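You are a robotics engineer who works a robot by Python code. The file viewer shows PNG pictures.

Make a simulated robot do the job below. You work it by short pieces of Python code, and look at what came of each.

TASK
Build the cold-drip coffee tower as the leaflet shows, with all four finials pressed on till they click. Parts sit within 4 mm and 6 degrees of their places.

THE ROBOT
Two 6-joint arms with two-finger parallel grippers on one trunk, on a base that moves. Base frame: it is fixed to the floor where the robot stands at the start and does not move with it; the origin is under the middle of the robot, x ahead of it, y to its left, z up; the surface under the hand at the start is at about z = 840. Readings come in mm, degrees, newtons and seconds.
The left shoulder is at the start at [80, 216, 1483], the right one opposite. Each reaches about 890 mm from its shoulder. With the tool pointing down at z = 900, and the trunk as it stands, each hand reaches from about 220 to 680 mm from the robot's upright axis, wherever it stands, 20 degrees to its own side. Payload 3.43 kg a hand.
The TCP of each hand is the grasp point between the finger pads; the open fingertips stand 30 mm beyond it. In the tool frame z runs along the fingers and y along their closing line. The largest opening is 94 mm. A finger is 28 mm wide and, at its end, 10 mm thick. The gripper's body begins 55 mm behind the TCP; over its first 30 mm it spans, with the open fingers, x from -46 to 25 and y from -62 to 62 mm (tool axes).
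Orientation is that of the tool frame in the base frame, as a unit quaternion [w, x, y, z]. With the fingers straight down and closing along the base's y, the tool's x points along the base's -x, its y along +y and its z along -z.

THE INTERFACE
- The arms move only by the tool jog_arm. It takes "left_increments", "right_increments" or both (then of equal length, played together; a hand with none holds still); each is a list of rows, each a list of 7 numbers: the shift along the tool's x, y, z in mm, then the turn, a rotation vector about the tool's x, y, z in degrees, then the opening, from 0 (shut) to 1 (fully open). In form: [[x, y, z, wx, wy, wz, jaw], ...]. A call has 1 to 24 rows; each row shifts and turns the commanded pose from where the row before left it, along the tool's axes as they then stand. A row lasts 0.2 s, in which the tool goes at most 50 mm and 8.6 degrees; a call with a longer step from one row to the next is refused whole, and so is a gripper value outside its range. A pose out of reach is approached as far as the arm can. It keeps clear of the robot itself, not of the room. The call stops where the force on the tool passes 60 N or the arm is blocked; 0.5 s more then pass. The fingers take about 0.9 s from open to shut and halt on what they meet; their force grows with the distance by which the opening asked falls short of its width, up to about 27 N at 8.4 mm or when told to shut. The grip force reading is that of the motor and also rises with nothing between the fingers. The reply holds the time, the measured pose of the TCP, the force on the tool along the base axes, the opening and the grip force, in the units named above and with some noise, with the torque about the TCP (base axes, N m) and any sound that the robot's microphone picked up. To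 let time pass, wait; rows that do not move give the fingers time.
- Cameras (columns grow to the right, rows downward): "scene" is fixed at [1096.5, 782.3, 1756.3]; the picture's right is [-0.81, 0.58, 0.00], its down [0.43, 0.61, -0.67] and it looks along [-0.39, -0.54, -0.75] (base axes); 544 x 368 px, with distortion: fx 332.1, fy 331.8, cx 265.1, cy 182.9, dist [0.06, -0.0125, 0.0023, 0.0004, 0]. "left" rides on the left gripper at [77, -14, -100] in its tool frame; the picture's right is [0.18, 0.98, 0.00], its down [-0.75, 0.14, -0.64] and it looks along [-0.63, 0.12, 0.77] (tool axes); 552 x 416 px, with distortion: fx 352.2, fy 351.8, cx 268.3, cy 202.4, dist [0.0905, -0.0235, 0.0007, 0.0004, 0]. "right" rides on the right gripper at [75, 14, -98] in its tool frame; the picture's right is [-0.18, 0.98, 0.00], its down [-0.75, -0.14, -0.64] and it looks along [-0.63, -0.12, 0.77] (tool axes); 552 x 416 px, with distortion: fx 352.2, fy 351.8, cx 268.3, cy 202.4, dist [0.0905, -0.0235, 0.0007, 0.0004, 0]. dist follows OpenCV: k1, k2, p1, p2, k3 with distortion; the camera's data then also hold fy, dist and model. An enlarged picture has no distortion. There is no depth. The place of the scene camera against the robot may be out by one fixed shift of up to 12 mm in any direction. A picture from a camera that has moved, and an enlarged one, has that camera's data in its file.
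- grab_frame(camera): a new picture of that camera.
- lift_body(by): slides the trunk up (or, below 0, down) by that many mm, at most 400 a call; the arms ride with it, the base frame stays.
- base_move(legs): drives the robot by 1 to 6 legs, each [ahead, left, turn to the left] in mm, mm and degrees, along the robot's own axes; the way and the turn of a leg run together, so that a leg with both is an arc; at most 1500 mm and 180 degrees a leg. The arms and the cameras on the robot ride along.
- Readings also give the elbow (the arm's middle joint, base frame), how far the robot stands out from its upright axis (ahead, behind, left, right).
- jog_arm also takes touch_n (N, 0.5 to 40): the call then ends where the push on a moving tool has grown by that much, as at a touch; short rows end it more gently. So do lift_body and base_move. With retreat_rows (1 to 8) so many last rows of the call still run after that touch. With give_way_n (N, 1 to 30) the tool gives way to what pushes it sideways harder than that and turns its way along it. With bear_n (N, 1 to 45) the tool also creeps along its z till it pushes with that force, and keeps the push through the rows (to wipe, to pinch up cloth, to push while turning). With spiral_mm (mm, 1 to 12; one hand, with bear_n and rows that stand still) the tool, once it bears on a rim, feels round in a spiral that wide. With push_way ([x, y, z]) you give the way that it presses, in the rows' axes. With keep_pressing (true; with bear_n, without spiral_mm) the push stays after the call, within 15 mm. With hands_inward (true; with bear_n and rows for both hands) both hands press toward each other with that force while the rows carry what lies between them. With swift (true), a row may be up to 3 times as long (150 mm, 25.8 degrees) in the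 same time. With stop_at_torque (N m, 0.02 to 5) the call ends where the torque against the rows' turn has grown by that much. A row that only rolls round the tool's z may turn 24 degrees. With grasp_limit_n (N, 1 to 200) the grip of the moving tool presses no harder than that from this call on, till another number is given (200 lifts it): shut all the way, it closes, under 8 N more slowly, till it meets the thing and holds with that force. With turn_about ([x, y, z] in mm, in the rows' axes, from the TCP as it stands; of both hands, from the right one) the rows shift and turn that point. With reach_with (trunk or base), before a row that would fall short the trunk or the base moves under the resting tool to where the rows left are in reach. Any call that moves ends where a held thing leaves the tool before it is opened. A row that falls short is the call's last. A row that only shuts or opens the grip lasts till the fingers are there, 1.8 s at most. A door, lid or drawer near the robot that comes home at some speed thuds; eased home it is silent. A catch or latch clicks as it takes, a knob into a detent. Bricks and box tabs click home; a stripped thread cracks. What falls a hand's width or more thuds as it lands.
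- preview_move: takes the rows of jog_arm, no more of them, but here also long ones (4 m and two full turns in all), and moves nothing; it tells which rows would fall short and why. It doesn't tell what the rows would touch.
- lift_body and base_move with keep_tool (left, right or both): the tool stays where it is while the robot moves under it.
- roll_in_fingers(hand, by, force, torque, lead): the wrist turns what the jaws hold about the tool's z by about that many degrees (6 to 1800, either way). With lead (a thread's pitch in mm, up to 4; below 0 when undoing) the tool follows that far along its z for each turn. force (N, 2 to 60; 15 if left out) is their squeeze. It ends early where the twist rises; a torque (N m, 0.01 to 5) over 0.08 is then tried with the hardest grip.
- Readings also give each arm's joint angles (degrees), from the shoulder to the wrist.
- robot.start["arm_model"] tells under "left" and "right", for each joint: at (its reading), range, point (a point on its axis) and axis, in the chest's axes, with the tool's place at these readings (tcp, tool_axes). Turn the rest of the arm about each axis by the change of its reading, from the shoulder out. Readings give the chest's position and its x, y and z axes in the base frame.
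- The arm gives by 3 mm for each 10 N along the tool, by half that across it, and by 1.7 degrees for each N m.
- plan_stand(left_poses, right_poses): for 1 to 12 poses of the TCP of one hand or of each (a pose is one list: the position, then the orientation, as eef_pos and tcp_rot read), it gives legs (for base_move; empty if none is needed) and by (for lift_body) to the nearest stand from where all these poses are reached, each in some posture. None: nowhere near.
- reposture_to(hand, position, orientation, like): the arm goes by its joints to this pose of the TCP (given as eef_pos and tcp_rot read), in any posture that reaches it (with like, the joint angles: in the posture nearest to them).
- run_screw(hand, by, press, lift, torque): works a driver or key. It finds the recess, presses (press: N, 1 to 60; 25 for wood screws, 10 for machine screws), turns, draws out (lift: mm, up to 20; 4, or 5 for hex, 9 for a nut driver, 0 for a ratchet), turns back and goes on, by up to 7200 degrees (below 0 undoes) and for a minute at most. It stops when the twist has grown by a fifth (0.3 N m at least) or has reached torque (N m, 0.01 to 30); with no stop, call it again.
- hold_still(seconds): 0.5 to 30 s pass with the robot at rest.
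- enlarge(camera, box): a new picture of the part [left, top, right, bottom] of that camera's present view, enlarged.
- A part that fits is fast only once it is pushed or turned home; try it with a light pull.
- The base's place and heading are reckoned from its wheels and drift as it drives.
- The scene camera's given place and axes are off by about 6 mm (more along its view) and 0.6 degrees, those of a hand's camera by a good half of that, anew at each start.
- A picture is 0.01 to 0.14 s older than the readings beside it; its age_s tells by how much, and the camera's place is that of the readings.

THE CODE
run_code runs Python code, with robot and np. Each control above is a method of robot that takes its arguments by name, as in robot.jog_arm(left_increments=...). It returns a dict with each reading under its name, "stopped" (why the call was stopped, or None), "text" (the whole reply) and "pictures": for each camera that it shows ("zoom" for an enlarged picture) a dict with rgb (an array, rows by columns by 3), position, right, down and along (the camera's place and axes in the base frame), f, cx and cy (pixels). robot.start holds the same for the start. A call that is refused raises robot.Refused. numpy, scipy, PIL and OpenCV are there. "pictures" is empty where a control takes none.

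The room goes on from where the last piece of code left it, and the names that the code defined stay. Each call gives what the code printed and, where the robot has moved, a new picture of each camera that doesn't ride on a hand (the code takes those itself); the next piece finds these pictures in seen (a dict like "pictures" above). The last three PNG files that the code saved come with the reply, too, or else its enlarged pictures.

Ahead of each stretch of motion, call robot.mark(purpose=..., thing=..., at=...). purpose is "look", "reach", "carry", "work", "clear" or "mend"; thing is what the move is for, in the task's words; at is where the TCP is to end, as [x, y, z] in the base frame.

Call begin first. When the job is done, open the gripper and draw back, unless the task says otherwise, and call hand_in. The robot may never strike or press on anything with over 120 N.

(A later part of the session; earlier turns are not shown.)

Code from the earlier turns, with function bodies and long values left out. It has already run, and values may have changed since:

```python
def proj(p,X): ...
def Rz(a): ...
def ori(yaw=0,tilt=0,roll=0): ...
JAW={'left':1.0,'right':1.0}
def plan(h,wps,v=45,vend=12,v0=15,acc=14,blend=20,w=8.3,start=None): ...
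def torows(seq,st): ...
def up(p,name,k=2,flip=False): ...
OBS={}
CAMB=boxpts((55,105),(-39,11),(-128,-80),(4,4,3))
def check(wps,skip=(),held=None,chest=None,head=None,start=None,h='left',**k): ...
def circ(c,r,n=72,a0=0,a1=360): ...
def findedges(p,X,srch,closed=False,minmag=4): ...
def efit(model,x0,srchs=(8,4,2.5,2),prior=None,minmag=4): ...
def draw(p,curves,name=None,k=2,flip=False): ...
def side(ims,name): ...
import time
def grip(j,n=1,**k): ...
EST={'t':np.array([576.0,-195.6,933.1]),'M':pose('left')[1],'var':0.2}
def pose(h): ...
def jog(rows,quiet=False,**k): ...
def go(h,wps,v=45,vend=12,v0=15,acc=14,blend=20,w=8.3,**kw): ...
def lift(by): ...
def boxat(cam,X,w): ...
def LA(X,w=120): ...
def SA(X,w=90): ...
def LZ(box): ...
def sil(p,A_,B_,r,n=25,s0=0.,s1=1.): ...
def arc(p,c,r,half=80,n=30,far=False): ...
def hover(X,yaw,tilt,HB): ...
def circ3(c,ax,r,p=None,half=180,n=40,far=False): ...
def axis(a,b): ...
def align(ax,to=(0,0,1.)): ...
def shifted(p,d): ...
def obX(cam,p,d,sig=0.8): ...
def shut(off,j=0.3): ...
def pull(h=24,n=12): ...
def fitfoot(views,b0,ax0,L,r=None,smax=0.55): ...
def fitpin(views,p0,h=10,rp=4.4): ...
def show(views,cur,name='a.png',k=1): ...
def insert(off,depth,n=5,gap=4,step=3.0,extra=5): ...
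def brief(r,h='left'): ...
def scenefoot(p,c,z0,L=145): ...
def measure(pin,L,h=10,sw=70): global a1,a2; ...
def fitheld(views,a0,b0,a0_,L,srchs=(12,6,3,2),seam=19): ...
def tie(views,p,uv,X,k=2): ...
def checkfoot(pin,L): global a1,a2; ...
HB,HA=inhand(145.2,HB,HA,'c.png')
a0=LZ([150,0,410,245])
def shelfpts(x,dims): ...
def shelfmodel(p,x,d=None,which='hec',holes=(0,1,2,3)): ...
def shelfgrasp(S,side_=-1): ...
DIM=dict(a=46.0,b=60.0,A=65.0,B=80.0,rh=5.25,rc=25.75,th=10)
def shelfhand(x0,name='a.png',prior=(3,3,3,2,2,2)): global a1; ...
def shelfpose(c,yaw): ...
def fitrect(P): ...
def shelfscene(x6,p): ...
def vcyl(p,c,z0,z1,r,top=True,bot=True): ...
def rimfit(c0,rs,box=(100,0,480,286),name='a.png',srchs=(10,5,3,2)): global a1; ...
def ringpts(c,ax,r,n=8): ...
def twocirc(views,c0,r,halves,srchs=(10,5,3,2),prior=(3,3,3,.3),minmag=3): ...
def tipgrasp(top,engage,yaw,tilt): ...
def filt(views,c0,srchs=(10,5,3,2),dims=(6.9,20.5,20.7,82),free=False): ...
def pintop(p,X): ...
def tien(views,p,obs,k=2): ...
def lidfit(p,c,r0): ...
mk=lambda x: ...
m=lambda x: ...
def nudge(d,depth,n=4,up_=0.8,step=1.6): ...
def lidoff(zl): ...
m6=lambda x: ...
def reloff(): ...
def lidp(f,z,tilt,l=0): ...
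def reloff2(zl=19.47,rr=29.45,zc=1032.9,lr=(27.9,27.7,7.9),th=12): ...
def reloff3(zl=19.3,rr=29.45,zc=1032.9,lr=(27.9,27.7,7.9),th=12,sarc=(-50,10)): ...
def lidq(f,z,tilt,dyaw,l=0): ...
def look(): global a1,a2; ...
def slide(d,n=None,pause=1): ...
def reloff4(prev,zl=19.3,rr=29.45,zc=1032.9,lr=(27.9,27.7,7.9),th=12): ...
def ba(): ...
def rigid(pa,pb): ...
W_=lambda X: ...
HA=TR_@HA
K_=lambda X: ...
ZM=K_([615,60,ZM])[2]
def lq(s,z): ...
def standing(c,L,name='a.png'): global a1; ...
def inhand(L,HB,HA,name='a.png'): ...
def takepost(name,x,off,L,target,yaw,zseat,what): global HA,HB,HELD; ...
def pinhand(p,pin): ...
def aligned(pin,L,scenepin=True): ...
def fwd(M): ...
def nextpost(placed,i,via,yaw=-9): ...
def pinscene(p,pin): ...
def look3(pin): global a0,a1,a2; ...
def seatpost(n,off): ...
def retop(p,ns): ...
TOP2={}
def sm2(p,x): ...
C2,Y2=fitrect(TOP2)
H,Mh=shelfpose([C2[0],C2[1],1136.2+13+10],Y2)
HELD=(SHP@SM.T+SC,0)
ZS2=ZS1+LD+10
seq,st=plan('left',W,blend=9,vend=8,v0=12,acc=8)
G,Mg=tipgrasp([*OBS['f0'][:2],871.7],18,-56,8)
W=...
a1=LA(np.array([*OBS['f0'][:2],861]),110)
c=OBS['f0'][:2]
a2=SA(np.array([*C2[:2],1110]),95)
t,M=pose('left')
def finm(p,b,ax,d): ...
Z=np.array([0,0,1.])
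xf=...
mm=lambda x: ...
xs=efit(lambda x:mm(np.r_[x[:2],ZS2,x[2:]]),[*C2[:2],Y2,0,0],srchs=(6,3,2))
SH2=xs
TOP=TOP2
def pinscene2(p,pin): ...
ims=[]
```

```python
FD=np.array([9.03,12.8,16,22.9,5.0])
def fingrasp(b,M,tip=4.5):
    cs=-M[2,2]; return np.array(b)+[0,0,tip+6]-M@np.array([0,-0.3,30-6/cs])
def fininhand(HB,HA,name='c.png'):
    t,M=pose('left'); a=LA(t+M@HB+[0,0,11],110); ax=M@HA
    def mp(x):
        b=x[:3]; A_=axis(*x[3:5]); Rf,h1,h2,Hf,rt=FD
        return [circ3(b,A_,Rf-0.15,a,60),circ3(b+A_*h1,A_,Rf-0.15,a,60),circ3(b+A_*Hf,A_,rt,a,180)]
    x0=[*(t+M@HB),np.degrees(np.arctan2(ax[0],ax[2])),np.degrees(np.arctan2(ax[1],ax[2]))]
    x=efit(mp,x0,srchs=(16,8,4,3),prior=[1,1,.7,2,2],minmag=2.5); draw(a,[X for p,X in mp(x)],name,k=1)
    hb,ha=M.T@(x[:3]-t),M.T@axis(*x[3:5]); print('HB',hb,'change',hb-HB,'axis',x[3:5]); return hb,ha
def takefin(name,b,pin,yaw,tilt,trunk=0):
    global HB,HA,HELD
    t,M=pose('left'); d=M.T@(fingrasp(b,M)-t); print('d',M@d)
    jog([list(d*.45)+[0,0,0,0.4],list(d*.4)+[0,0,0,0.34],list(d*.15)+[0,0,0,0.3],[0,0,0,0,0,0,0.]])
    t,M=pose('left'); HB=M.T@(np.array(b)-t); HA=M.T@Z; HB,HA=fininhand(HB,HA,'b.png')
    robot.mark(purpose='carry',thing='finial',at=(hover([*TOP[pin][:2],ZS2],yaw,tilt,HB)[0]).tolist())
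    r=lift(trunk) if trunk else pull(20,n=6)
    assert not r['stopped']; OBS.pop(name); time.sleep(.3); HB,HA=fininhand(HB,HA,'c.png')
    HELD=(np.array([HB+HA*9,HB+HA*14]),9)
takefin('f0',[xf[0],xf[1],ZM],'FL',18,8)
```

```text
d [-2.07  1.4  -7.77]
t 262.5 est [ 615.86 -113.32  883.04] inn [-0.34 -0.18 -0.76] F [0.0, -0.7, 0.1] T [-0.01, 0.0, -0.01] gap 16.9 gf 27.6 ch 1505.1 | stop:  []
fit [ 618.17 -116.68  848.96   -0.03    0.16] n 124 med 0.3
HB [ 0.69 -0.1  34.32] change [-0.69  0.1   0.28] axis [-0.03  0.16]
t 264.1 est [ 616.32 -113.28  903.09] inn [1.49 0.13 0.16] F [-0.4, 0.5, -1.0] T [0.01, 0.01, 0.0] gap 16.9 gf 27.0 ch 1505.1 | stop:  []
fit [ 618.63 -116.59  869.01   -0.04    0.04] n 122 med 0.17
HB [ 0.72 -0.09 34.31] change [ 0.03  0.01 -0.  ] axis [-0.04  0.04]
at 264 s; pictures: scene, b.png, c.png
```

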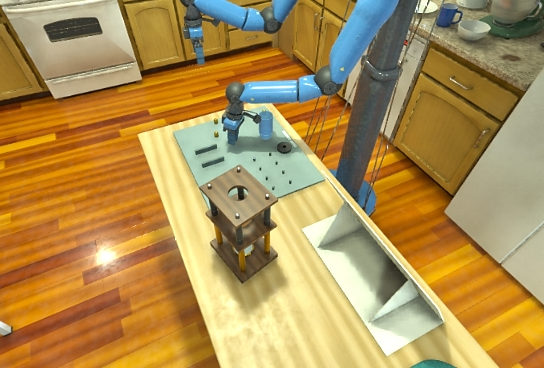

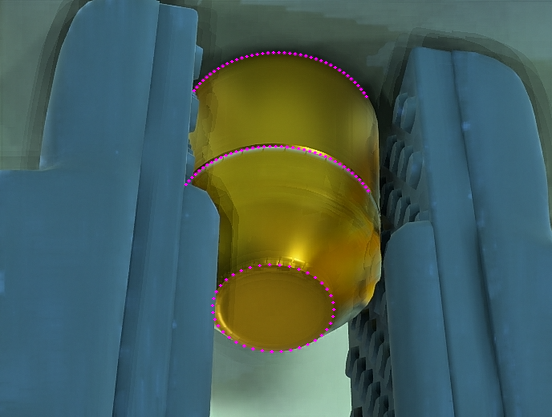

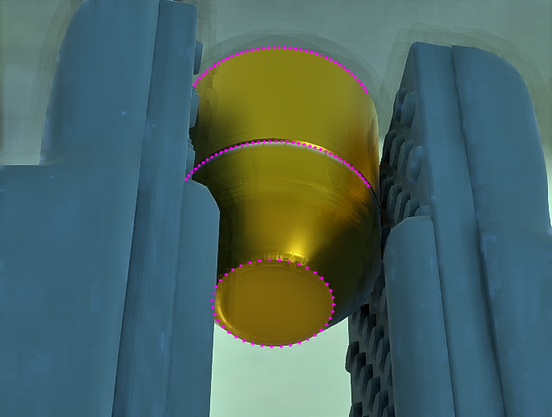

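```python
def carryfin(pin,yaw,tilt,via,above=15,fw=0,run=True):
    global H,Mh
    t,M=pose('left'); H,Mh=hover(TOP[pin]+[0,0,above]+Rz(yaw)@np.array([fw,0,0]),yaw,tilt,HB); Mh=align(Mh@HA)@Mh if False else Mh
    W=via+[(H,Mh)]; check(W,held=HELD,blend=30,vend=7)
    seq,st=plan('left',W,blend=30,vend=7); pv=robot.preview_move(left_increments=torows(seq,st))['text']; print(pv)
    if run and 'every row' in pv: go('left',W,blend=30,vend=7); time.sleep(.8)
via=[([680,-40,985],ori(-38,8)),([838,150,1178],ori(0,8)),([866,270,1192],ori(12,8))]
carryfin('FL',16,8,via,run=False)
```

```text
rows 18 ikerr 0.0 {'arm': (91, 'res', 0), 'body': (45, 'res', 0), 'cam': (43, 'res', 0), 'fing': (18, 'FLd', 17), 'held': (14, 'FLd', 17)} J4 53.0 90.0 J6min -112.0 qend [ 37.36  54.6    0.    53.35   0.24 -99.96  -1.71]
every row is in reach
at 264 s; pictures: scene
```

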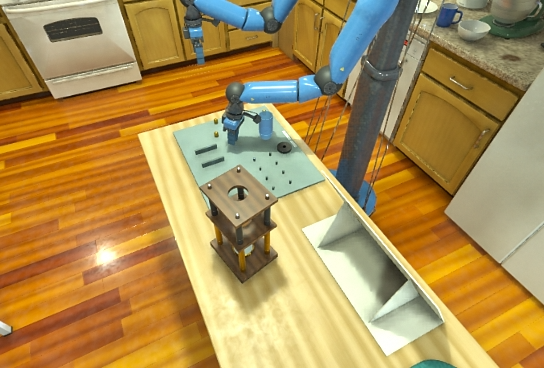

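```python
def carryfin(pin,yaw,tilt,via,above=15,fw=0,run=True):
    global H,Mh
    Mh=ori(yaw,tilt); Mh=align(Mh@HA)@Mh; H=TOP[pin]+[0,0,above]+Rz(yaw)@np.array([fw,0,0])-Mh@HB
    W=via+[(H,Mh)]; check(W,held=HELD,blend=30,vend=7)
    seq,st=plan('left',W,blend=30,vend=7); pv=robot.preview_move(left_increments=torows(seq,st))['text']; print(pv)
    if run and 'every row' in pv: go('left',W,blend=30,vend=7); time.sleep(.8)
carryfin('FL',16,8,via)
def lookfin(pin):
    global a0,a1,a2
    t,M=pose('left'); a0=LZ([0,0,552,416]); a1=LA(TOP[pin]+[0,0,5],120); a2=SA(TOP[pin]+[0,0,15],45)
lookfin('FL')
SH6=np.r_[SH2[:2],ZS2,SH2[2],0,0]
pinm=lambda p,pin:sil(p,pin-[0,0,11],pin-[0,0,2.6],4.42,10)+[arc(p,pin-[0,0,2.3],4.42,80,20),arc(p,pin,2.1,80,12)]
draw(a0,[X for p,X in shelfmodel(a0,SH6)],'a.png',k=2)
side([draw(a1,[X for p,X in pinm(a1,TOP['FL'])],k=1),a2['rgb']],'b.png')
```

```text
rows 18 ikerr 0.0 {'arm': (91, 'res', 0), 'body': (45, 'res', 0), 'cam': (43, 'res', 0), 'fing': (18, 'FLd', 17), 'held': (14, 'FLd', 17)} J4 53.0 90.0 J6min -112.0 qend [ 37.27  54.69   0.    53.18  -0.01 -99.96  -1.69]
every row is in reach
t 268.2 est [ 882.46  376.96 1182.81] inn [-0.84  2.07 -2.48] F [0.4, -1.0, -0.3] T [-0.01, 0.04, 0.01] gap 17.2 gf 26.9 ch 1505.1 | stop:  []
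at 268 s; pictures: scene, a.png, b.png
```

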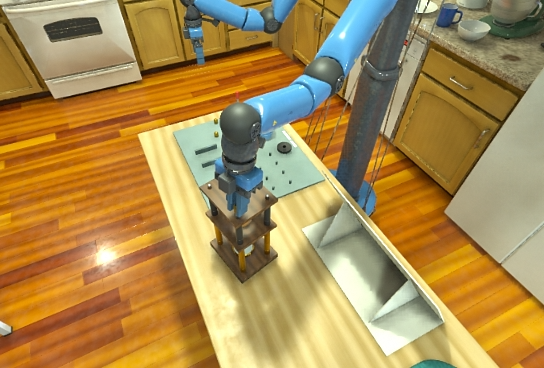

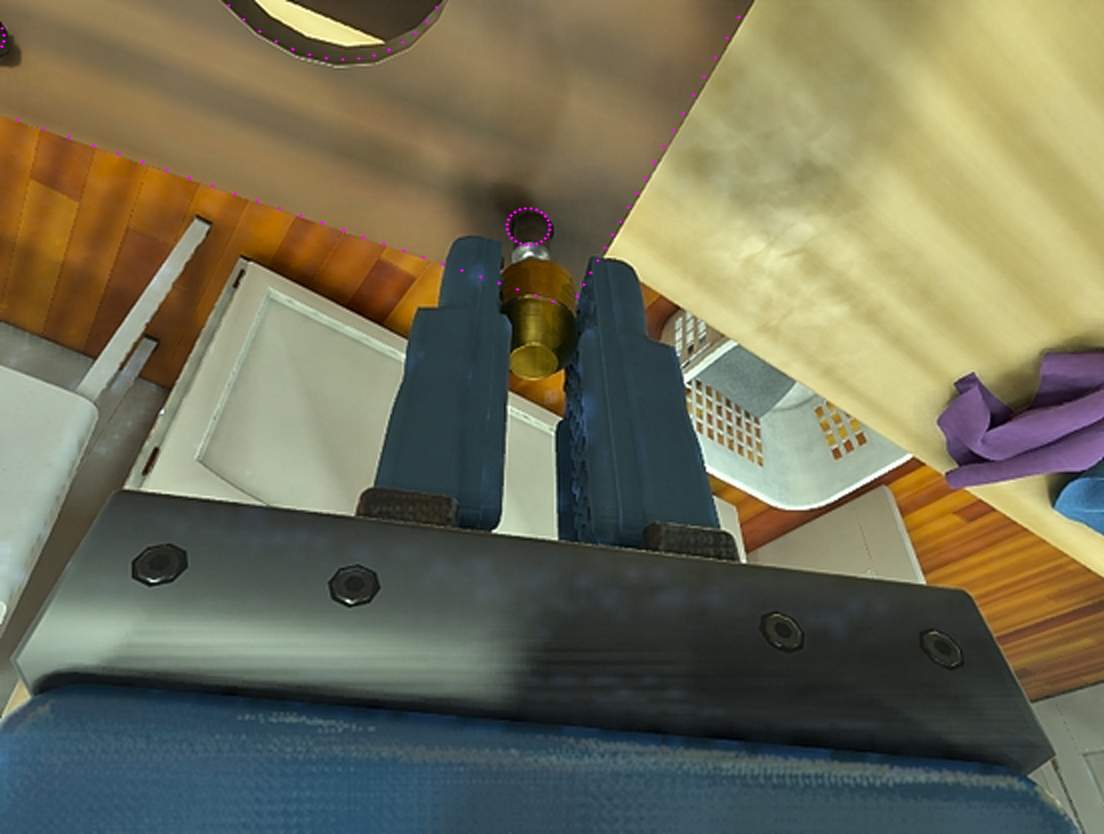

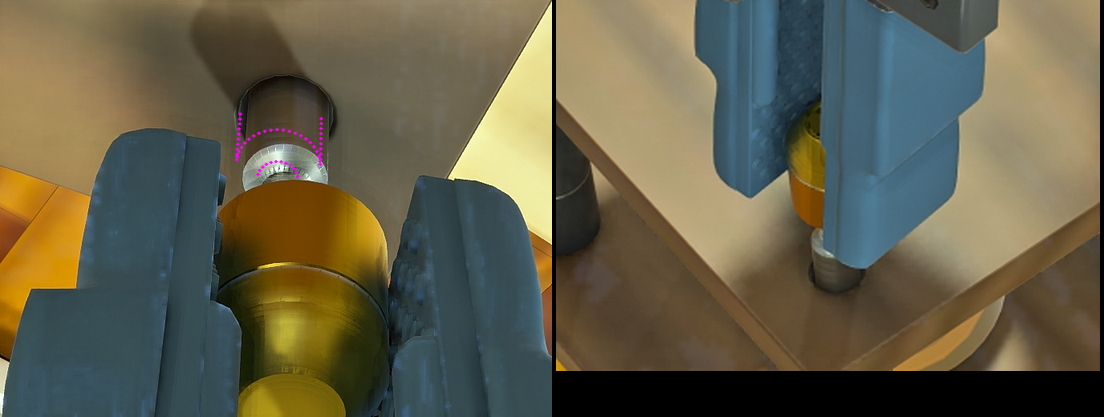

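```python
def alignfin(pin,d0=(0,0,0),scene=True):
    global HB,HA
    P=TOP[pin]; t,M=pose('left'); HB,HA=fininhand(HB,HA,'c.png'); b=t+M@HB; ax=M@HA
    for p in (a0,a1,a2): findedges(p,circ(P,3),2)
    def vis(p,X):
        "drop what the fingers hide"
        uv=proj(a0,X); return X[~((uv[:,0]>175)&(uv[:,0]<365)&(uv[:,1]>108))&(uv[:,1]<235)]
    sm=[vis(a0,X) for p,X in shelfmodel(a0,SH6,dict(DIM,a=46.1,b=60.1,A=65.0,B=80.1),which='ec')]; sm=[X for X in sm if len(X)>3]
    m0=lambda x:[(shifted(a0,x),X) for X in sm]
    d=efit(m0,d0,srchs=(6,3,2),prior=[2,2,1.5],minmag=2.5); print('shelf tie',d)
    def m1(x):
        p=shifted(a1,x[:3]); Q=P+[x[3],x[4],0]; return m0(x[:3])+sil(p,Q-[0,0,10],Q-[0,0,2.6],4.42,12)+[arc(p,Q-[0,0,2.3],4.42,85,30),arc(p,Q,2.1,60,8)]
    x=efit(m1,[*d,0,0],srchs=(7,4,2.5),prior=[2,2,1.5,1,1],minmag=2.5); d=x[:3]; Q=P+[x[3],x[4],0]
    off=Q-(b+d); print('pin shift',x[3:],'off',off)
    c=m1(x); bb=b+d
    side([draw(shifted(a1,d),[X for p,X in c if p['f']==a1['f']],k=1),draw(a2,[X for p,X in finm(a2,bb-[x[3],x[4],0],ax,FD)]+[X for p,X in pinm(a2,P)],k=1)],'b.png')
    draw(shifted(a0,d),sm,'a.png',k=1); EST['t']=EST['t']+d
    return off
off=alignfin('FL')
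```

```text
fit [ 886.16  378.05 1148.57    0.09   -0.1 ] n 121 med 0.26
HB [ 0.72 -0.06 34.45] change [-0.01  0.03  0.13] axis [ 0.09 -0.1 ]
fit [-0.74 -1.15  0.36] n 45 med 0.12
shelf tie [-0.74 -1.15  0.36]
fit [-0.72 -1.14  0.32  0.69  0.3 ] n 104 med 0.19
pin shift [0.69 0.3 ] off [  2.39  -0.57 -12.69]
at 268 s; pictures: c.png, b.png, a.png
```

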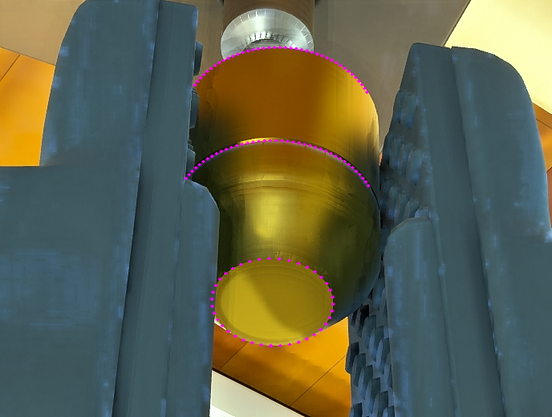

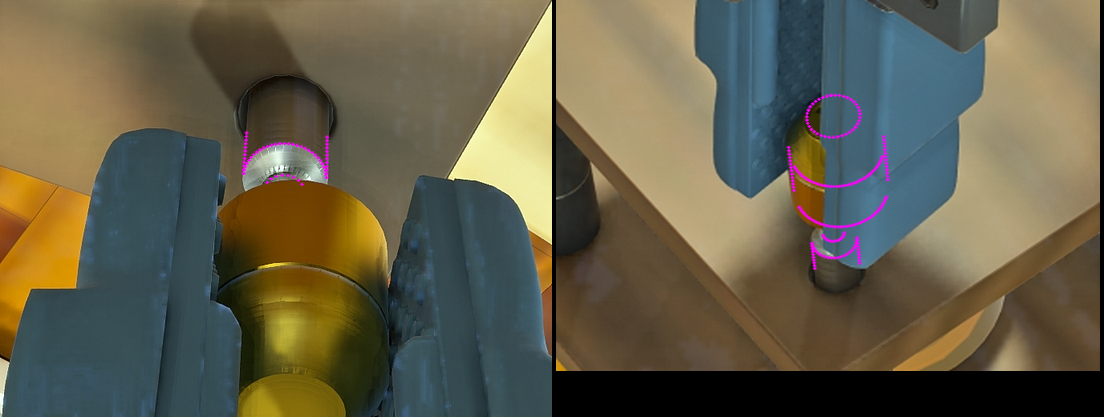

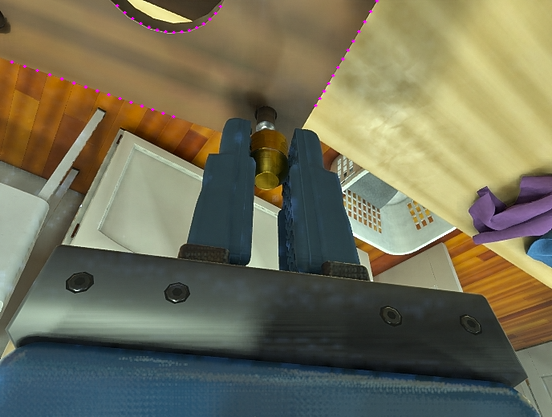

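```python
r=insert(off+[-0.3,0,0],12.7,n=4,extra=4,step=2.5); print(r['text'])
lookfin('FL'); side([a1['rgb'],a2['rgb']],'b.png')
```

```text
t 271.0 est [ 884.64  376.44 1158.55] inn None F [-0.2, -0.2, -0.6] T [0.01, 0.06, -0.02] gap 17.2 gf 26.6 ch 1505.2 | stop: stopped in row 11 (left hand): the force on the tool changed by as much as was asked ['heard: snap']
past the top by 11.9 of 12.7
time: 271.0
left_eef_pos: [884.6, 375.9, 1158.0]
left_tcp_rot: [0.065, -0.141, 0.988, 0.009]
left_contact_force: [-0.2, -0.2, -0.6]
left_torque: [0.01, 0.06, -0.02]
left_finger_gap: 17.2
left_finger_force: 26.6
left_joint angles: [37.2, 54.3, 0.0, 49.4, 0.1, -96.0, -1.5]
left_elbow: [557.9, 272.5, 1323.1]
right_eef_pos: [557.7, -453.8, 1094.1]
right_tcp_rot: [-0.001, 0.17, 0.985, 0.001]
right_contact_force: [0.6, -0.6, 0.4]
right_torque: [-0.02, -0.01, -0.01]
right_finger_gap: 94.1
right_finger_force: 0.0
right_joint angles: [7.1, 26.7, 0.0, 88.5, 0.0, -115.3, -7.1]
right_elbow: [286.0, -319.6, 1198.3]
left joints allow a turn about the tool's z of: [170.0, -170.0]
trunk travel left (down, up): [-837.0, 3.0]
robot x, y, heading: [105.5, -2.3, -19.6]
stands out: [649.0, 413.0, 664.0, 346.0]
chest position: [107.9, -0.8, 1505.2]
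chest axes: [[0.9426, -0.334, -0.0006], [0.334, 0.9426, -0.0003], [0.0007, 0.0001, 1.0]]
heard: snap
stopped in row 11 (left hand): the force on the tool changed by as much as was asked; the commanded pose now lies on the row's line, as far along as the tool got
at 271 s; pictures: scene, b.png
```

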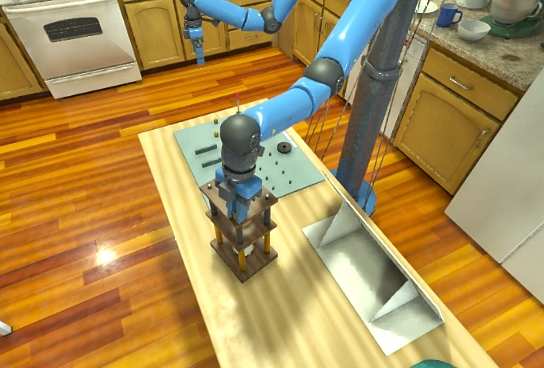

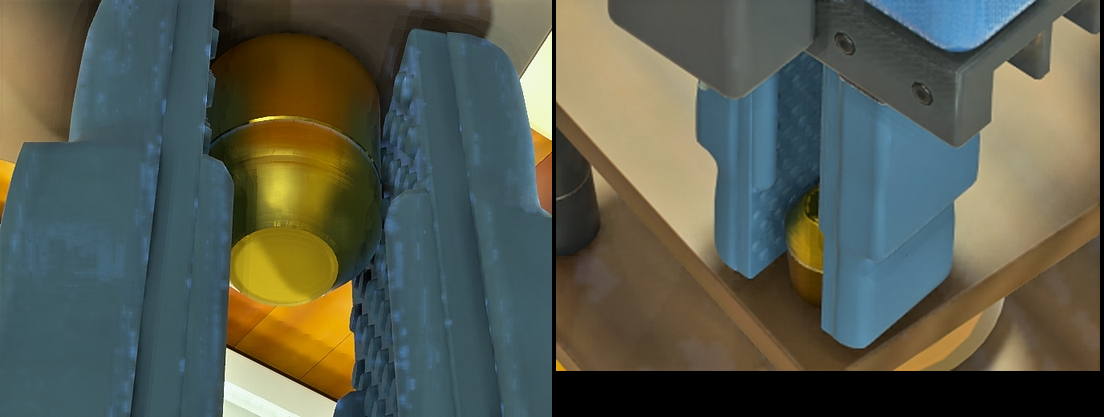

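```python
def lightpull(pin,h=2.5):
    t,M=pose('left'); robot.mark(purpose='work',thing='finial',at=(t+[0,0,h]).tolist())
    bx=boxat('left',TOP[pin]+[0,0,-8],130); b0=LZ(bx); s0=SA(TOP[pin]+[0,0,-15],60)
    r=jog([list(M.T@np.array([0,0,h/2]))+[0,0,0,0]]*2+[[0,0,0,0,0,0,0]]*2,touch_n=4)
    b1=LZ(bx); s1=SA(TOP[pin]+[0,0,-15],60)
    side([b0['rgb'],b1['rgb']],'a.png'); side([s0['rgb'],s1['rgb']],'b.png'); print('rose',pose('left')[0][2]-t[2]); return r
r=lightpull('FL')
```

```text
t 272.0 est [ 884.75  376.54 1160.82] inn [ 0.21  0.21 -0.46] F [-0.2, -0.8, -1.7] T [-0.05, -0.01, 0.01] gap 17.2 gf 26.6 ch 1505.2 | stop:  ['left_mean force: [0.25, -0.06, -1.58]']
rose 2.2663934886411425
at 272 s; pictures: scene, a.png, b.png
```

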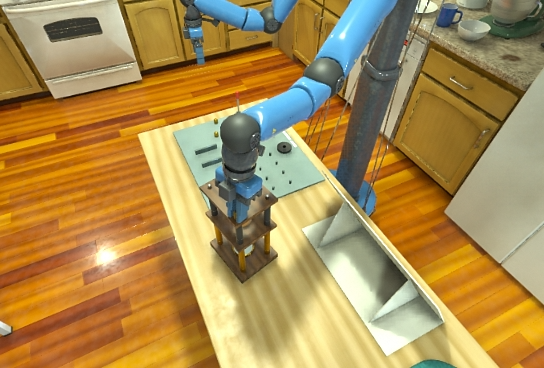

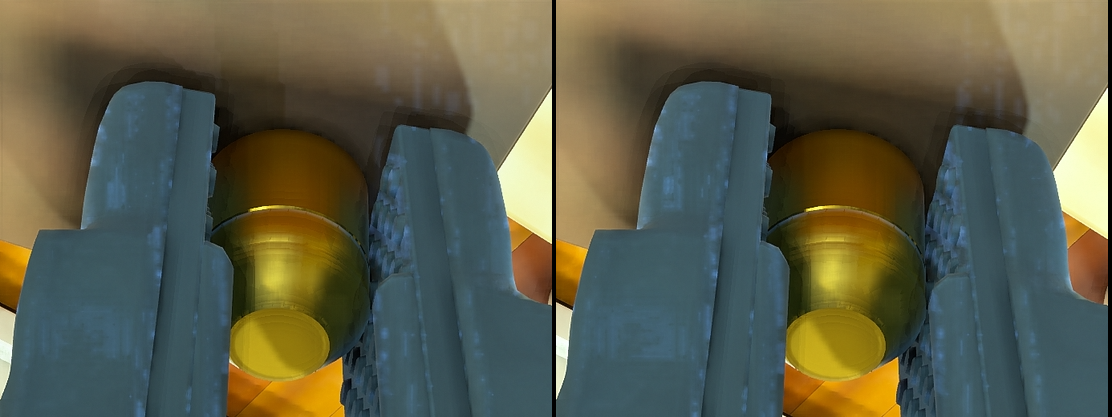

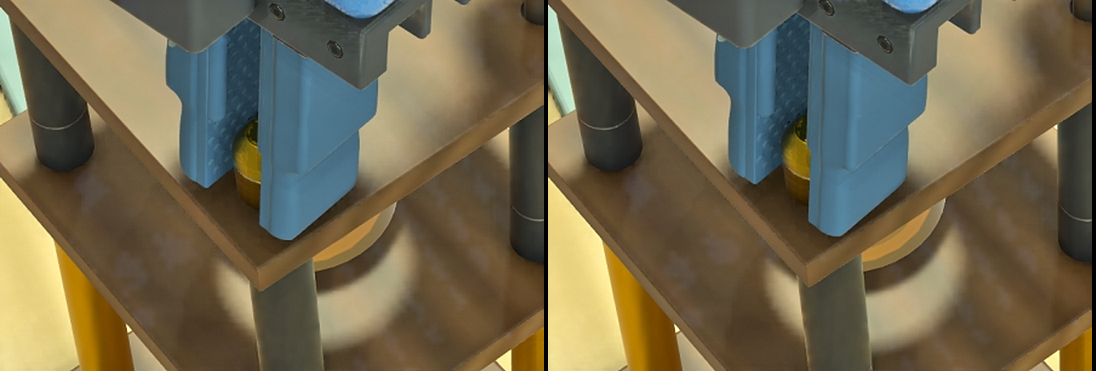

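```python
OBS['FLd'][2]=9; OBS['FLd'][4]=1147
t,M=pose('left'); t=t-[0,0,2.4]
j0=JAW['left']; JAW['left']=0.45
for yw in (-71,-85,-95):
    G,Mg=tipgrasp([*OBS['f3'][:2],871.9],18,yw,8)
    W=[(t+[0,0,26],M,0.45),([865,290,1186],ori(8,8),0.45),([825,170,1168],ori(-2,9),0.45),([620,-90,1065],ori(-42,10),0.45),([440,-195,1030],ori(yw+8,9),0.45),(G+[6,3,70],Mg,0.45),(G+[0,0,8],Mg,0.45)]
    check(W,skip=('f3','sh2'),blend=14,start=(t,M))
JAW['left']=j0
```

```text
rows 24 ikerr 0.0 {'arm': (84, 'needle', 23), 'body': (38, 'needle', 21), 'cam': (83, 'res', 22), 'fing': (8, 'FLd', 1)} J4 50.0 107.0 J6min -114.0 qend [-51.16   4.96   0.    82.15   0.05 -79.11  -0.25]
rows 24 ikerr 0.0 {'arm': (80, 'needle', 23), 'body': (37, 'needle', 21), 'cam': (56, 'res', 22), 'fing': (8, 'FLd', 1)} J4 50.0 107.0 J6min -114.0 qend [-50.03   5.11   0.    81.97   2.16 -79.37 -15.63]
rows 25 ikerr 0.0 {'arm': (77, 'needle', 24), 'body': (42, 'needle', 22), 'cam': (36, 'res', 23), 'fing': (8, 'FLd', 1)} J4 50.0 107.0 J6min -114.0 qend [-49.26   5.42   0.    81.59   3.58 -79.84 -26.55]
at 272 s; pictures: none, as the robot has not moved
```

```python
def setback(h=2.5):
    t,M=pose('left'); return jog([list(M.T@np.array([0,0,-(h+1.5)/2]))+[0,0,0,0]]*2,touch_n=3)
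def finstanding(c):
    global a1
    a1=LA(np.array([*c[:2],861]),130); Rf,h1,h2,Hf,rt=FD
    x=efit(lambda x:finm(a1,x[:3],Z,FD),[c[0],c[1],ZM],srchs=(30,16,8,4,3),prior=[3,3,1],minmag=2.5)
    draw(a1,[X for p,X in finm(a1,x,Z,FD)],'a.png',k=1); print('vs known',x[:2]-c[:2],x[2]-ZM); return x
r=setback(); t,M=pose('left')
robot.mark(purpose='clear',thing='finial',at=(t+[0,0,26]).tolist())
r=grip(0.45); t,M=pose('left')
G,Mg=tipgrasp([*OBS['f3'][:2],871.9],18,-68,8)
W=[(t+[0,0,27],M,0.45),([865,290,1186],ori(8,8),0.45),([825,170,1168],ori(-2,9),0.45),([620,-90,1065],ori(-42,10),0.45),([440,-195,1028],ori(-62,9),0.45),(G+[6,3,70],Mg,0.45),(G+[0,0,10],Mg,0.45)]
robot.mark(purpose='reach',thing='finial',at=G.tolist())
r=go('left',W,blend=14,vend=8,v=48); time.sleep(.6)
xf=finstanding(OBS['f3']); a2=SA(np.array([*C2[:2],1110]),95); up(a2,'b.png')
```

```text
t 272.6 est [ 884.9   376.37 1157.34] inn [ 0.44 -0.48  1.53] F [-0.2, -0.6, 1.8] T [-0.01, 0.06, 0.01] gap 17.2 gf 27.2 ch 1505.4 | stop:  []
t 273.4 est [ 884.82  376.24 1157.27] inn [-0.32 -0.51 -0.27] F [-0.2, -0.2, 0.2] T [0.02, 0.0, -0.02] gap 41.9 gf 0.1 ch 1505.3 | stop:  ['left_mean force: [0.02, -0.28, 0.84]']
t 278.5 est [ 389.83 -212.97  889.66] inn [-0.72  0.68 -3.95] F [-0.1, 0.2, -0.5] T [0.0, -0.01, 0.04] gap 41.9 gf 0.1 ch 1505.4 | stop:  []
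fit [ 392.45 -216.8   848.91] n 148 med 0.25
vs known [ 0.34 -0.64] -0.23610755331446853
at 278 s; pictures: scene, a.png, b.png
```

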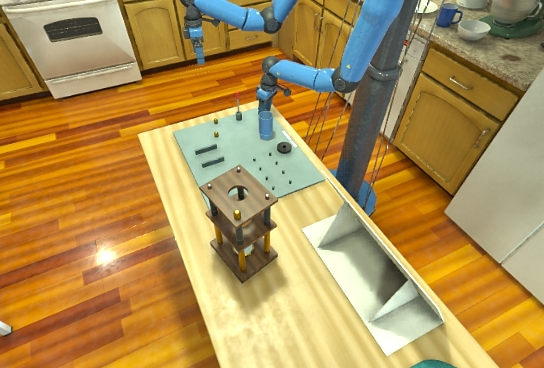

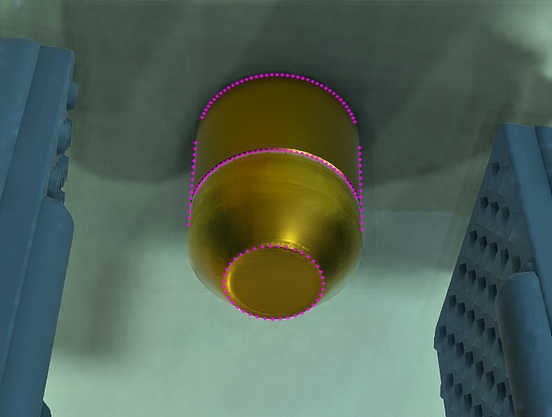

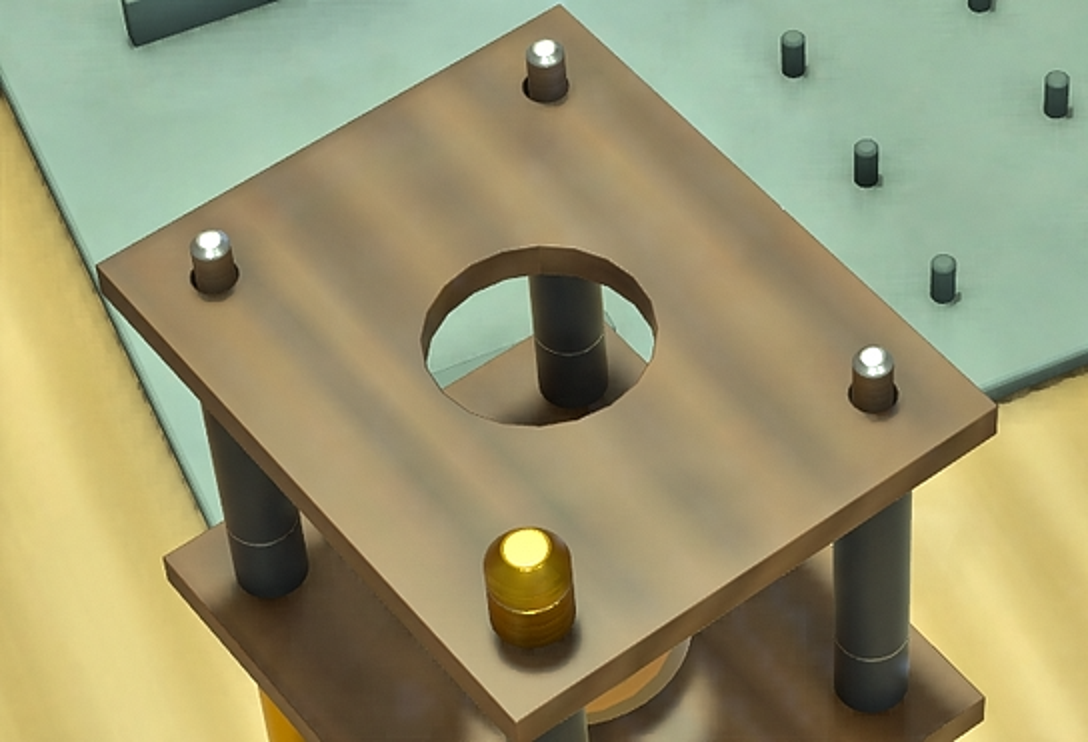

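```python
takefin('f3',xf,'FR',7,8)
via=[([420,-203,1010],ori(-64,8)),([620,-90,1065],ori(-40,8)),([850,150,1175],ori(-2,8)),([884,222,1187],ori(5,8))]
carryfin('FR',7,8,via,run=False)
```

```text
d [ 1.54 -0.68 -6.54]
t 279.6 est [ 391.66 -213.46  883.02] inn [ 0.57  0.38 -0.19] F [-0.2, 0.7, 0.3] T [0.03, 0.0, 0.02] gap 16.9 gf 26.9 ch 1505.4 | stop:  []
fit [ 392.9  -216.2   849.02   -0.38   -0.09] n 121 med 0.24
HB [ 1.74 -0.02 34.09] change [ 0.37  0.65 -0.17] axis [-0.38 -0.09]
t 281.2 est [ 391.78 -213.47  903.16] inn [ 0.33 -0.03  0.37] F [0.1, 0.2, -0.3] T [0.0, 0.02, 0.01] gap 16.9 gf 27.3 ch 1505.4 | stop:  []
fit [ 393.   -216.19  869.16   -0.36   -0.12] n 121 med 0.23
HB [ 1.74 -0.02 34.08] change [ 0.01 -0.   -0.01] axis [-0.36 -0.12]
rows 21 ikerr 0.0 {'arm': (91, 'needle', 0), 'body': (39, 'needle', 0), 'cam': (88, 'res', 0), 'fing': (18, 'FRd', 20), 'held': (14, 'FRd', 20)} J4 60.0 106.0 J6min -113.0 qend [  26.89   51.11    0.     60.25    0.18 -103.44   -0.23]
every row is in reach
at 281 s; pictures: scene, b.png, c.png
```

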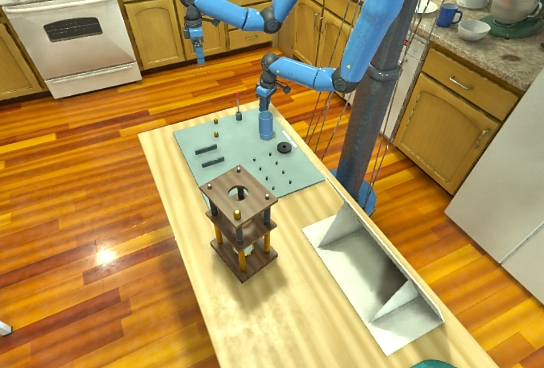

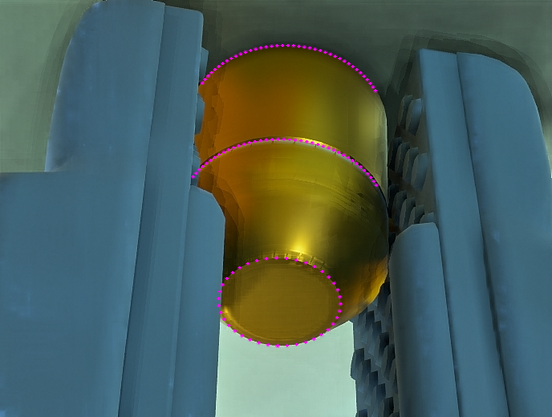

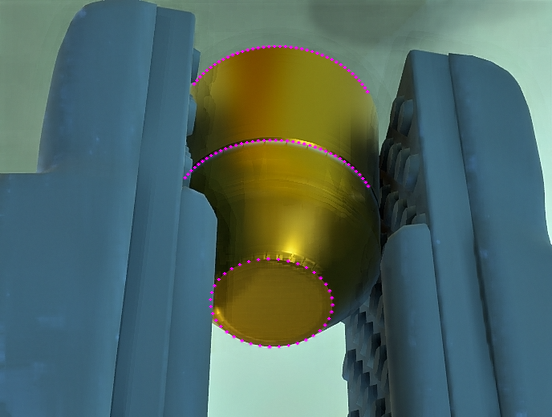

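```python
carryfin('FR',7,8,via); lookfin('FR'); off=alignfin('FR')
```

```text
rows 21 ikerr 0.0 {'arm': (91, 'needle', 0), 'body': (39, 'needle', 0), 'cam': (88, 'res', 0), 'fing': (18, 'FRd', 20), 'held': (14, 'FRd', 20)} J4 60.0 106.0 J6min -113.0 qend [  26.89   51.11    0.     60.25    0.18 -103.44   -0.23]
every row is in reach
t 285.9 est [ 891.86  259.81 1185.36] inn [-1.14  3.24  0.16] F [-0.6, 0.1, -0.7] T [-0.01, 0.01, 0.01] gap 16.9 gf 27.0 ch 1505.4 | stop:  []
fit [ 894.77  260.05 1151.36    0.14    0.07] n 123 med 0.23
HB [ 1.72 -0.04 34.08] change [-0.02 -0.02  0.  ] axis [0.14 0.07]
fit [-0.15 -1.58  0.29] n 70 med 0.24
shelf tie [-0.15 -1.58  0.29]
fit [-0.09 -1.55  0.17  0.46  0.06] n 128 med 0.33
pin shift [0.46 0.06] off [  1.75  -1.6  -15.33]
at 286 s; pictures: scene, c.png, b.png, a.png
```

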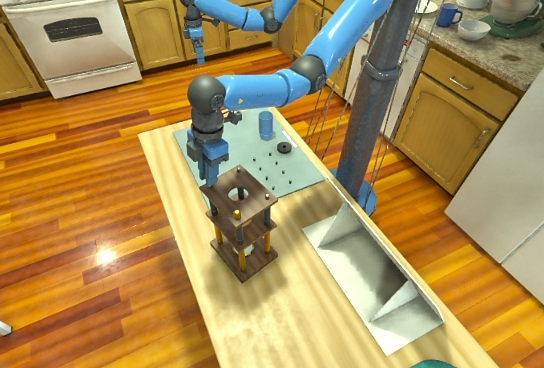

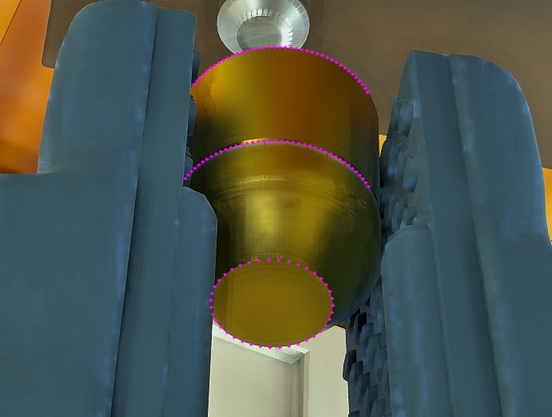

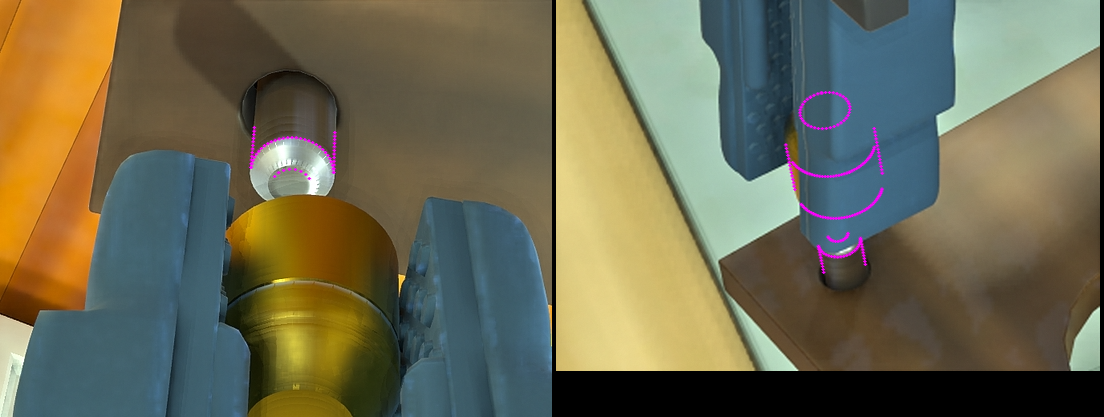

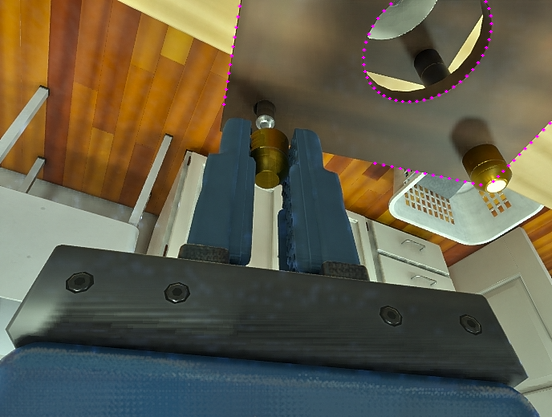

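```python
r=insert(off+[-0.3,0,0],12.7,n=6,extra=4,step=2.5)
lookfin('FR'); side([a1['rgb'],a2['rgb']],'c.png')
if 'snap' in r['text']: r=lightpull('FR')
```

```text
t 289.0 est [ 892.45  256.38 1158.42] inn None F [0.3, -0.8, 1.6] T [0.0, -0.01, -0.01] gap 16.9 gf 26.8 ch 1505.3 | stop: stopped in row 12 (left hand): the force on the tool changed by as much as was asked ['heard: snap']
past the top by 11.8 of 12.7
t 290.6 est [ 893.09  257.05 1160.19] inn [ 1.26  1.34 -1.46] F [0.0, -0.1, -1.5] T [-0.03, 0.02, -0.01] gap 16.9 gf 27.0 ch 1505.4 | stop:  ['left_mean force: [0.11, 0.15, -1.59]']
rose 1.7660607288419214
at 291 s; pictures: scene, c.png, a.png, b.png
```

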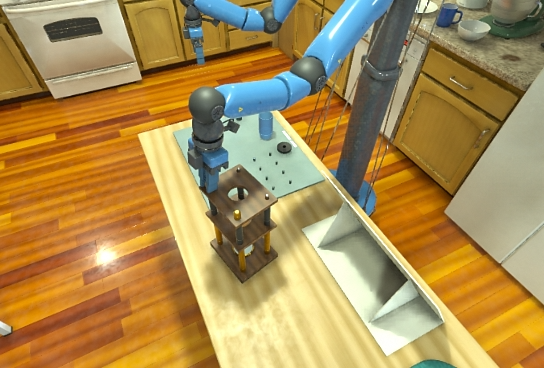

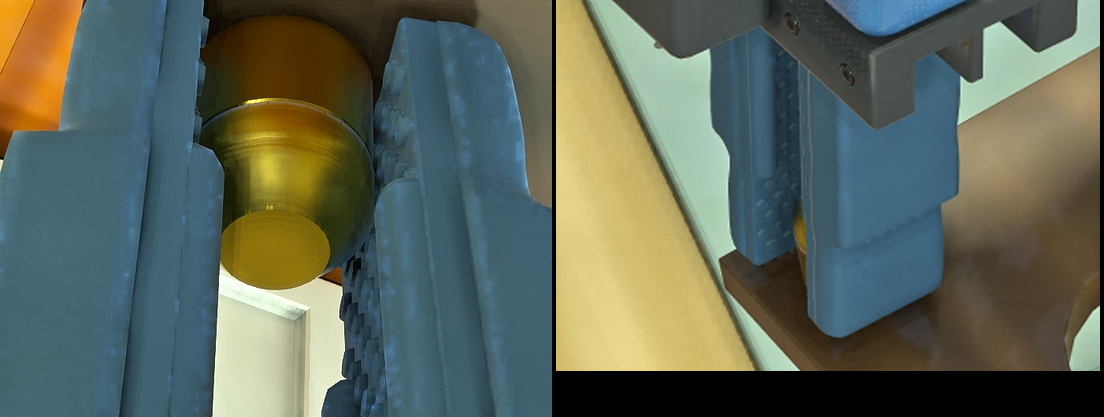

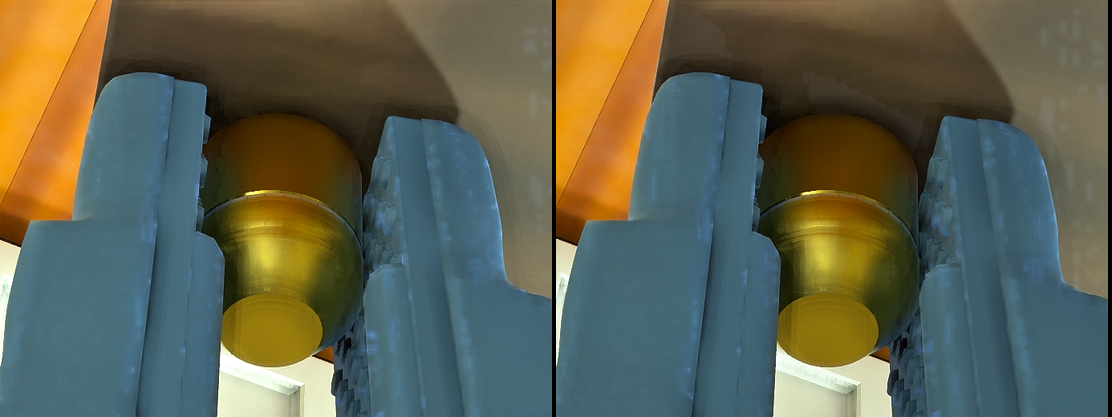

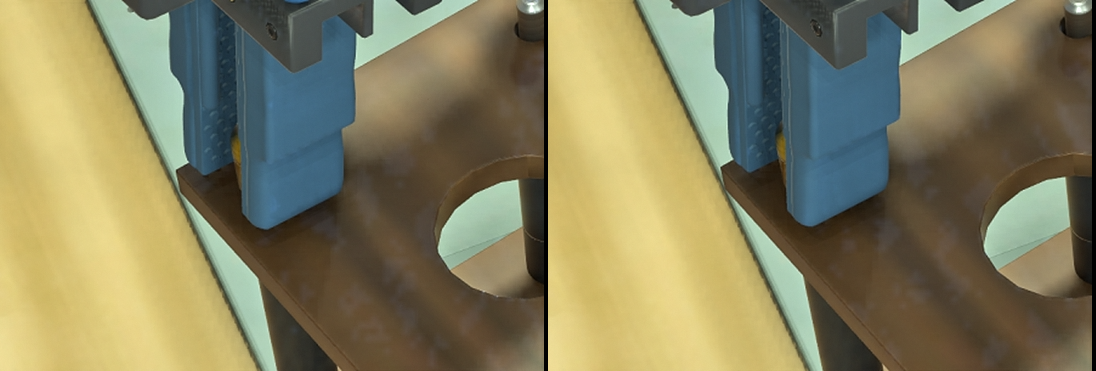

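```python
OBS['FRd'][2]=9; OBS['FRd'][4]=1147
def setback(h=2.3):
    t,M=pose('left'); return jog([list(M.T@np.array([0,0,-(h+0.3)/2]))+[0,0,0,0]]*2,touch_n=3)
t,M=pose('left'); t=t-[0,0,2]
G,Mg=tipgrasp([*OBS['f1'][:2],871.9],18,-42,12)
mk=lambda t,M:[(t+[0,0,27],M,0.45),([872,190,1175],ori(1,9),0.45),([760,-30,1040],ori(-22,11),0.45),(G+[16,24,60],Mg,0.45),(G+[0,0,10],Mg,0.45)]
j0=JAW['left']; JAW['left']=0.45; check(mk(t,M)+[(G,Mg,0.2)],skip=('f1','sh2'),blend=14,start=(t,M)); JAW['left']=j0
```

```text
rows 17 ikerr 0.0 {'arm': (83, 'needle', 16), 'body': (57, 'needle', 16), 'cam': (49, 'res', 16), 'fing': (5, 'FRd', 1)} J4 47.0 81.0 J6min -106.0 qend [-25.32  27.86   0.    46.97  -0.67 -62.86   3.16]
at 291 s; pictures: none, as the robot has not moved
```

```python
r=setback(); t,M=pose('left')
robot.mark(purpose='clear',thing='finial',at=(t+[0,0,32]).tolist())
r=grip(0.45); t,M=pose('left')
mk=lambda t,M:[(t+[0,0,33],M,0.45),([872,185,1180],ori(1,9),0.45),([760,-30,1040],ori(-22,11),0.45),(G+[16,24,60],Mg,0.45),(G+[0,0,10],Mg,0.45)]
check(mk(t,M),skip=('f1','sh2'),blend=12)
robot.mark(purpose='reach',thing='finial',at=G.tolist())
r=go('left',mk(t,M),blend=12,vend=8,v=48,v0=14,acc=11); time.sleep(.6)
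xf=finstanding(OBS['f1']); a2=SA(np.array([*C2[:2],1110]),95); up(a2,'b.png')
```

```text
t 292.5 est [ 894.03  256.07 1158.33] inn None F [-0.5, -0.4, 0.7] T [0.01, 0.01, 0.01] gap 16.9 gf 27.1 ch 1505.3 | stop: stopped in row 2 (left hand): the force on the tool changed by as much as was asked []
t 293.3 est [ 894.01  256.17 1157.65] inn [-0.04  0.2  -1.36] F [0.8, 0.3, 0.3] T [0.0, -0.01, 0.02] gap 42.1 gf 0.0 ch 1505.3 | stop:  ['left_mean force: [-0.55, 0.34, 0.83]']
rows 17 ikerr 0.0 {'arm': (85, 'needle', 16), 'body': (57, 'needle', 16), 'cam': (50, 'res', 16), 'fing': (12, 'FRd', 1)} J4 50.0 81.0 J6min -107.0 qend [-25.3   26.92   0.    50.47  -0.65 -65.42   3.11]
t 297.1 est [ 641.61 -205.81  894.74] inn [ 1.19 -1.11  2.26] F [0.7, -0.1, -0.9] T [-0.02, 0.01, -0.01] gap 42.1 gf 0.0 ch 1505.4 | stop:  []
fit [ 643.98 -207.73  848.39] n 149 med 0.26
vs known [-0.39 -0.13] -0.7561788155115892
at 297 s; pictures: scene, a.png, b.png
```

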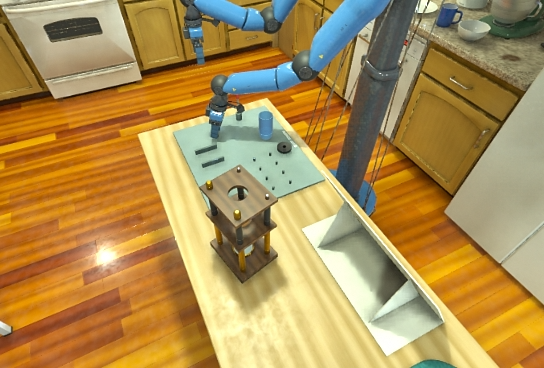

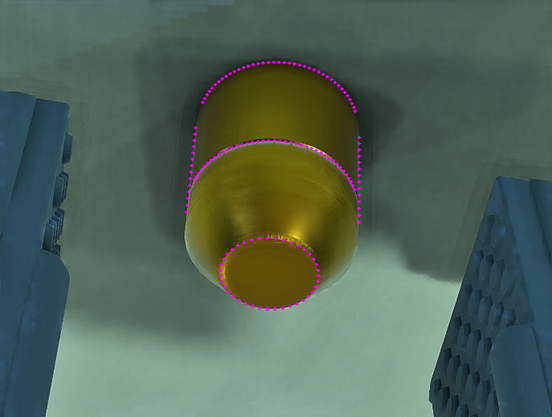

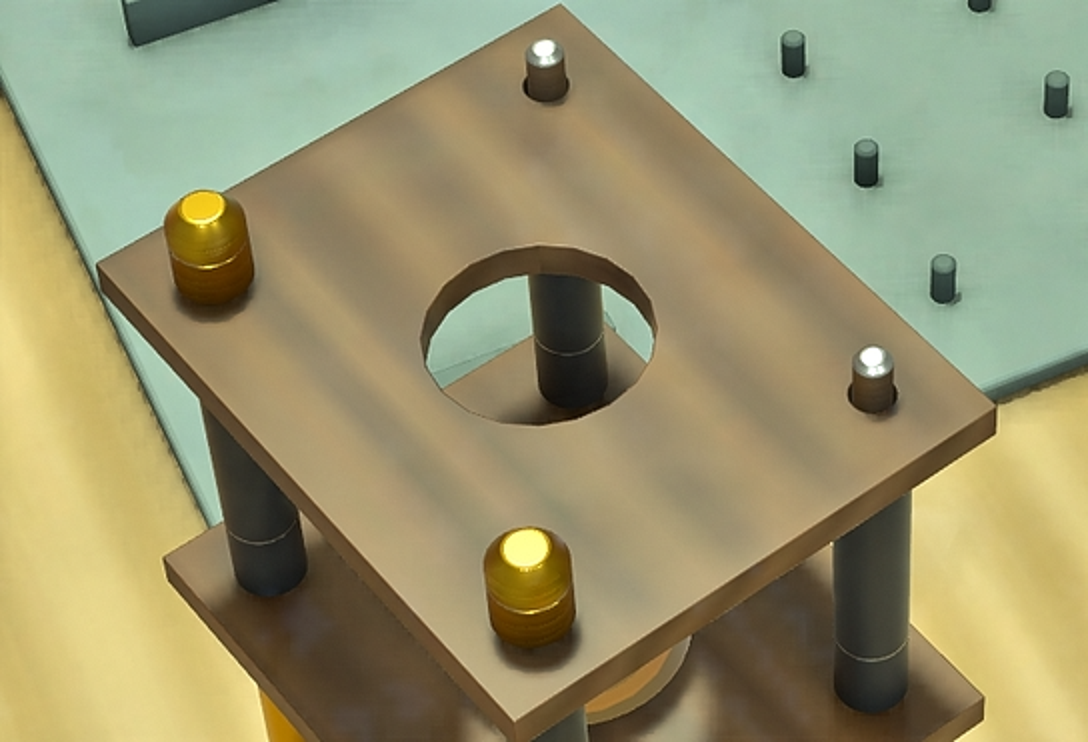

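```python
fingrasp.__defaults__=(4.8,)
takefin('f1',xf,'NL',19,12)
via=[([700,-110,990],ori(-30,12)),([828,155,1172],ori(0,12)),([826,285,1187],ori(11,12))]
carryfin('NL',19,12,via,above=14,run=False)
```

```text
d [ -1.09   1.67 -12.21]
t 298.5 est [ 641.09 -204.09  882.95] inn [1.38 0.1  1.03] F [-0.5, 0.7, 1.6] T [-0.04, 0.03, 0.04] gap 16.9 gf 27.3 ch 1505.4 | stop:  []
fit [ 644.62 -207.38  848.38   -0.13   -0.04] n 122 med 0.2
HB [ 2.46  0.04 34.81] change [-0.24  0.68  0.05] axis [-0.13 -0.04]
t 300.1 est [ 641.02 -203.99  903.19] inn [-0.22  0.33  0.76] F [-0.3, 0.4, -0.6] T [-0.03, 0.0, -0.01] gap 16.9 gf 26.9 ch 1505.4 | stop:  []
fit [ 644.56 -207.28  868.62   -0.12   -0.04] n 121 med 0.22
HB [ 2.45  0.04 34.82] change [-0.01  0.01  0.01] axis [-0.12 -0.04]
rows 19 ikerr 0.0 {'arm': (101, 'needle', 0), 'body': (68, 'needle', 0), 'cam': (53, 'res', 0), 'fing': (17, 'NLd', 18), 'held': (13, 'NLd', 17)} J4 57.0 90.0 J6min -113.0 qend [  39.56   36.3     0.     88.29    0.58 -112.68   -0.65]
every row is in reach
at 300 s; pictures: scene, b.png, c.png
```

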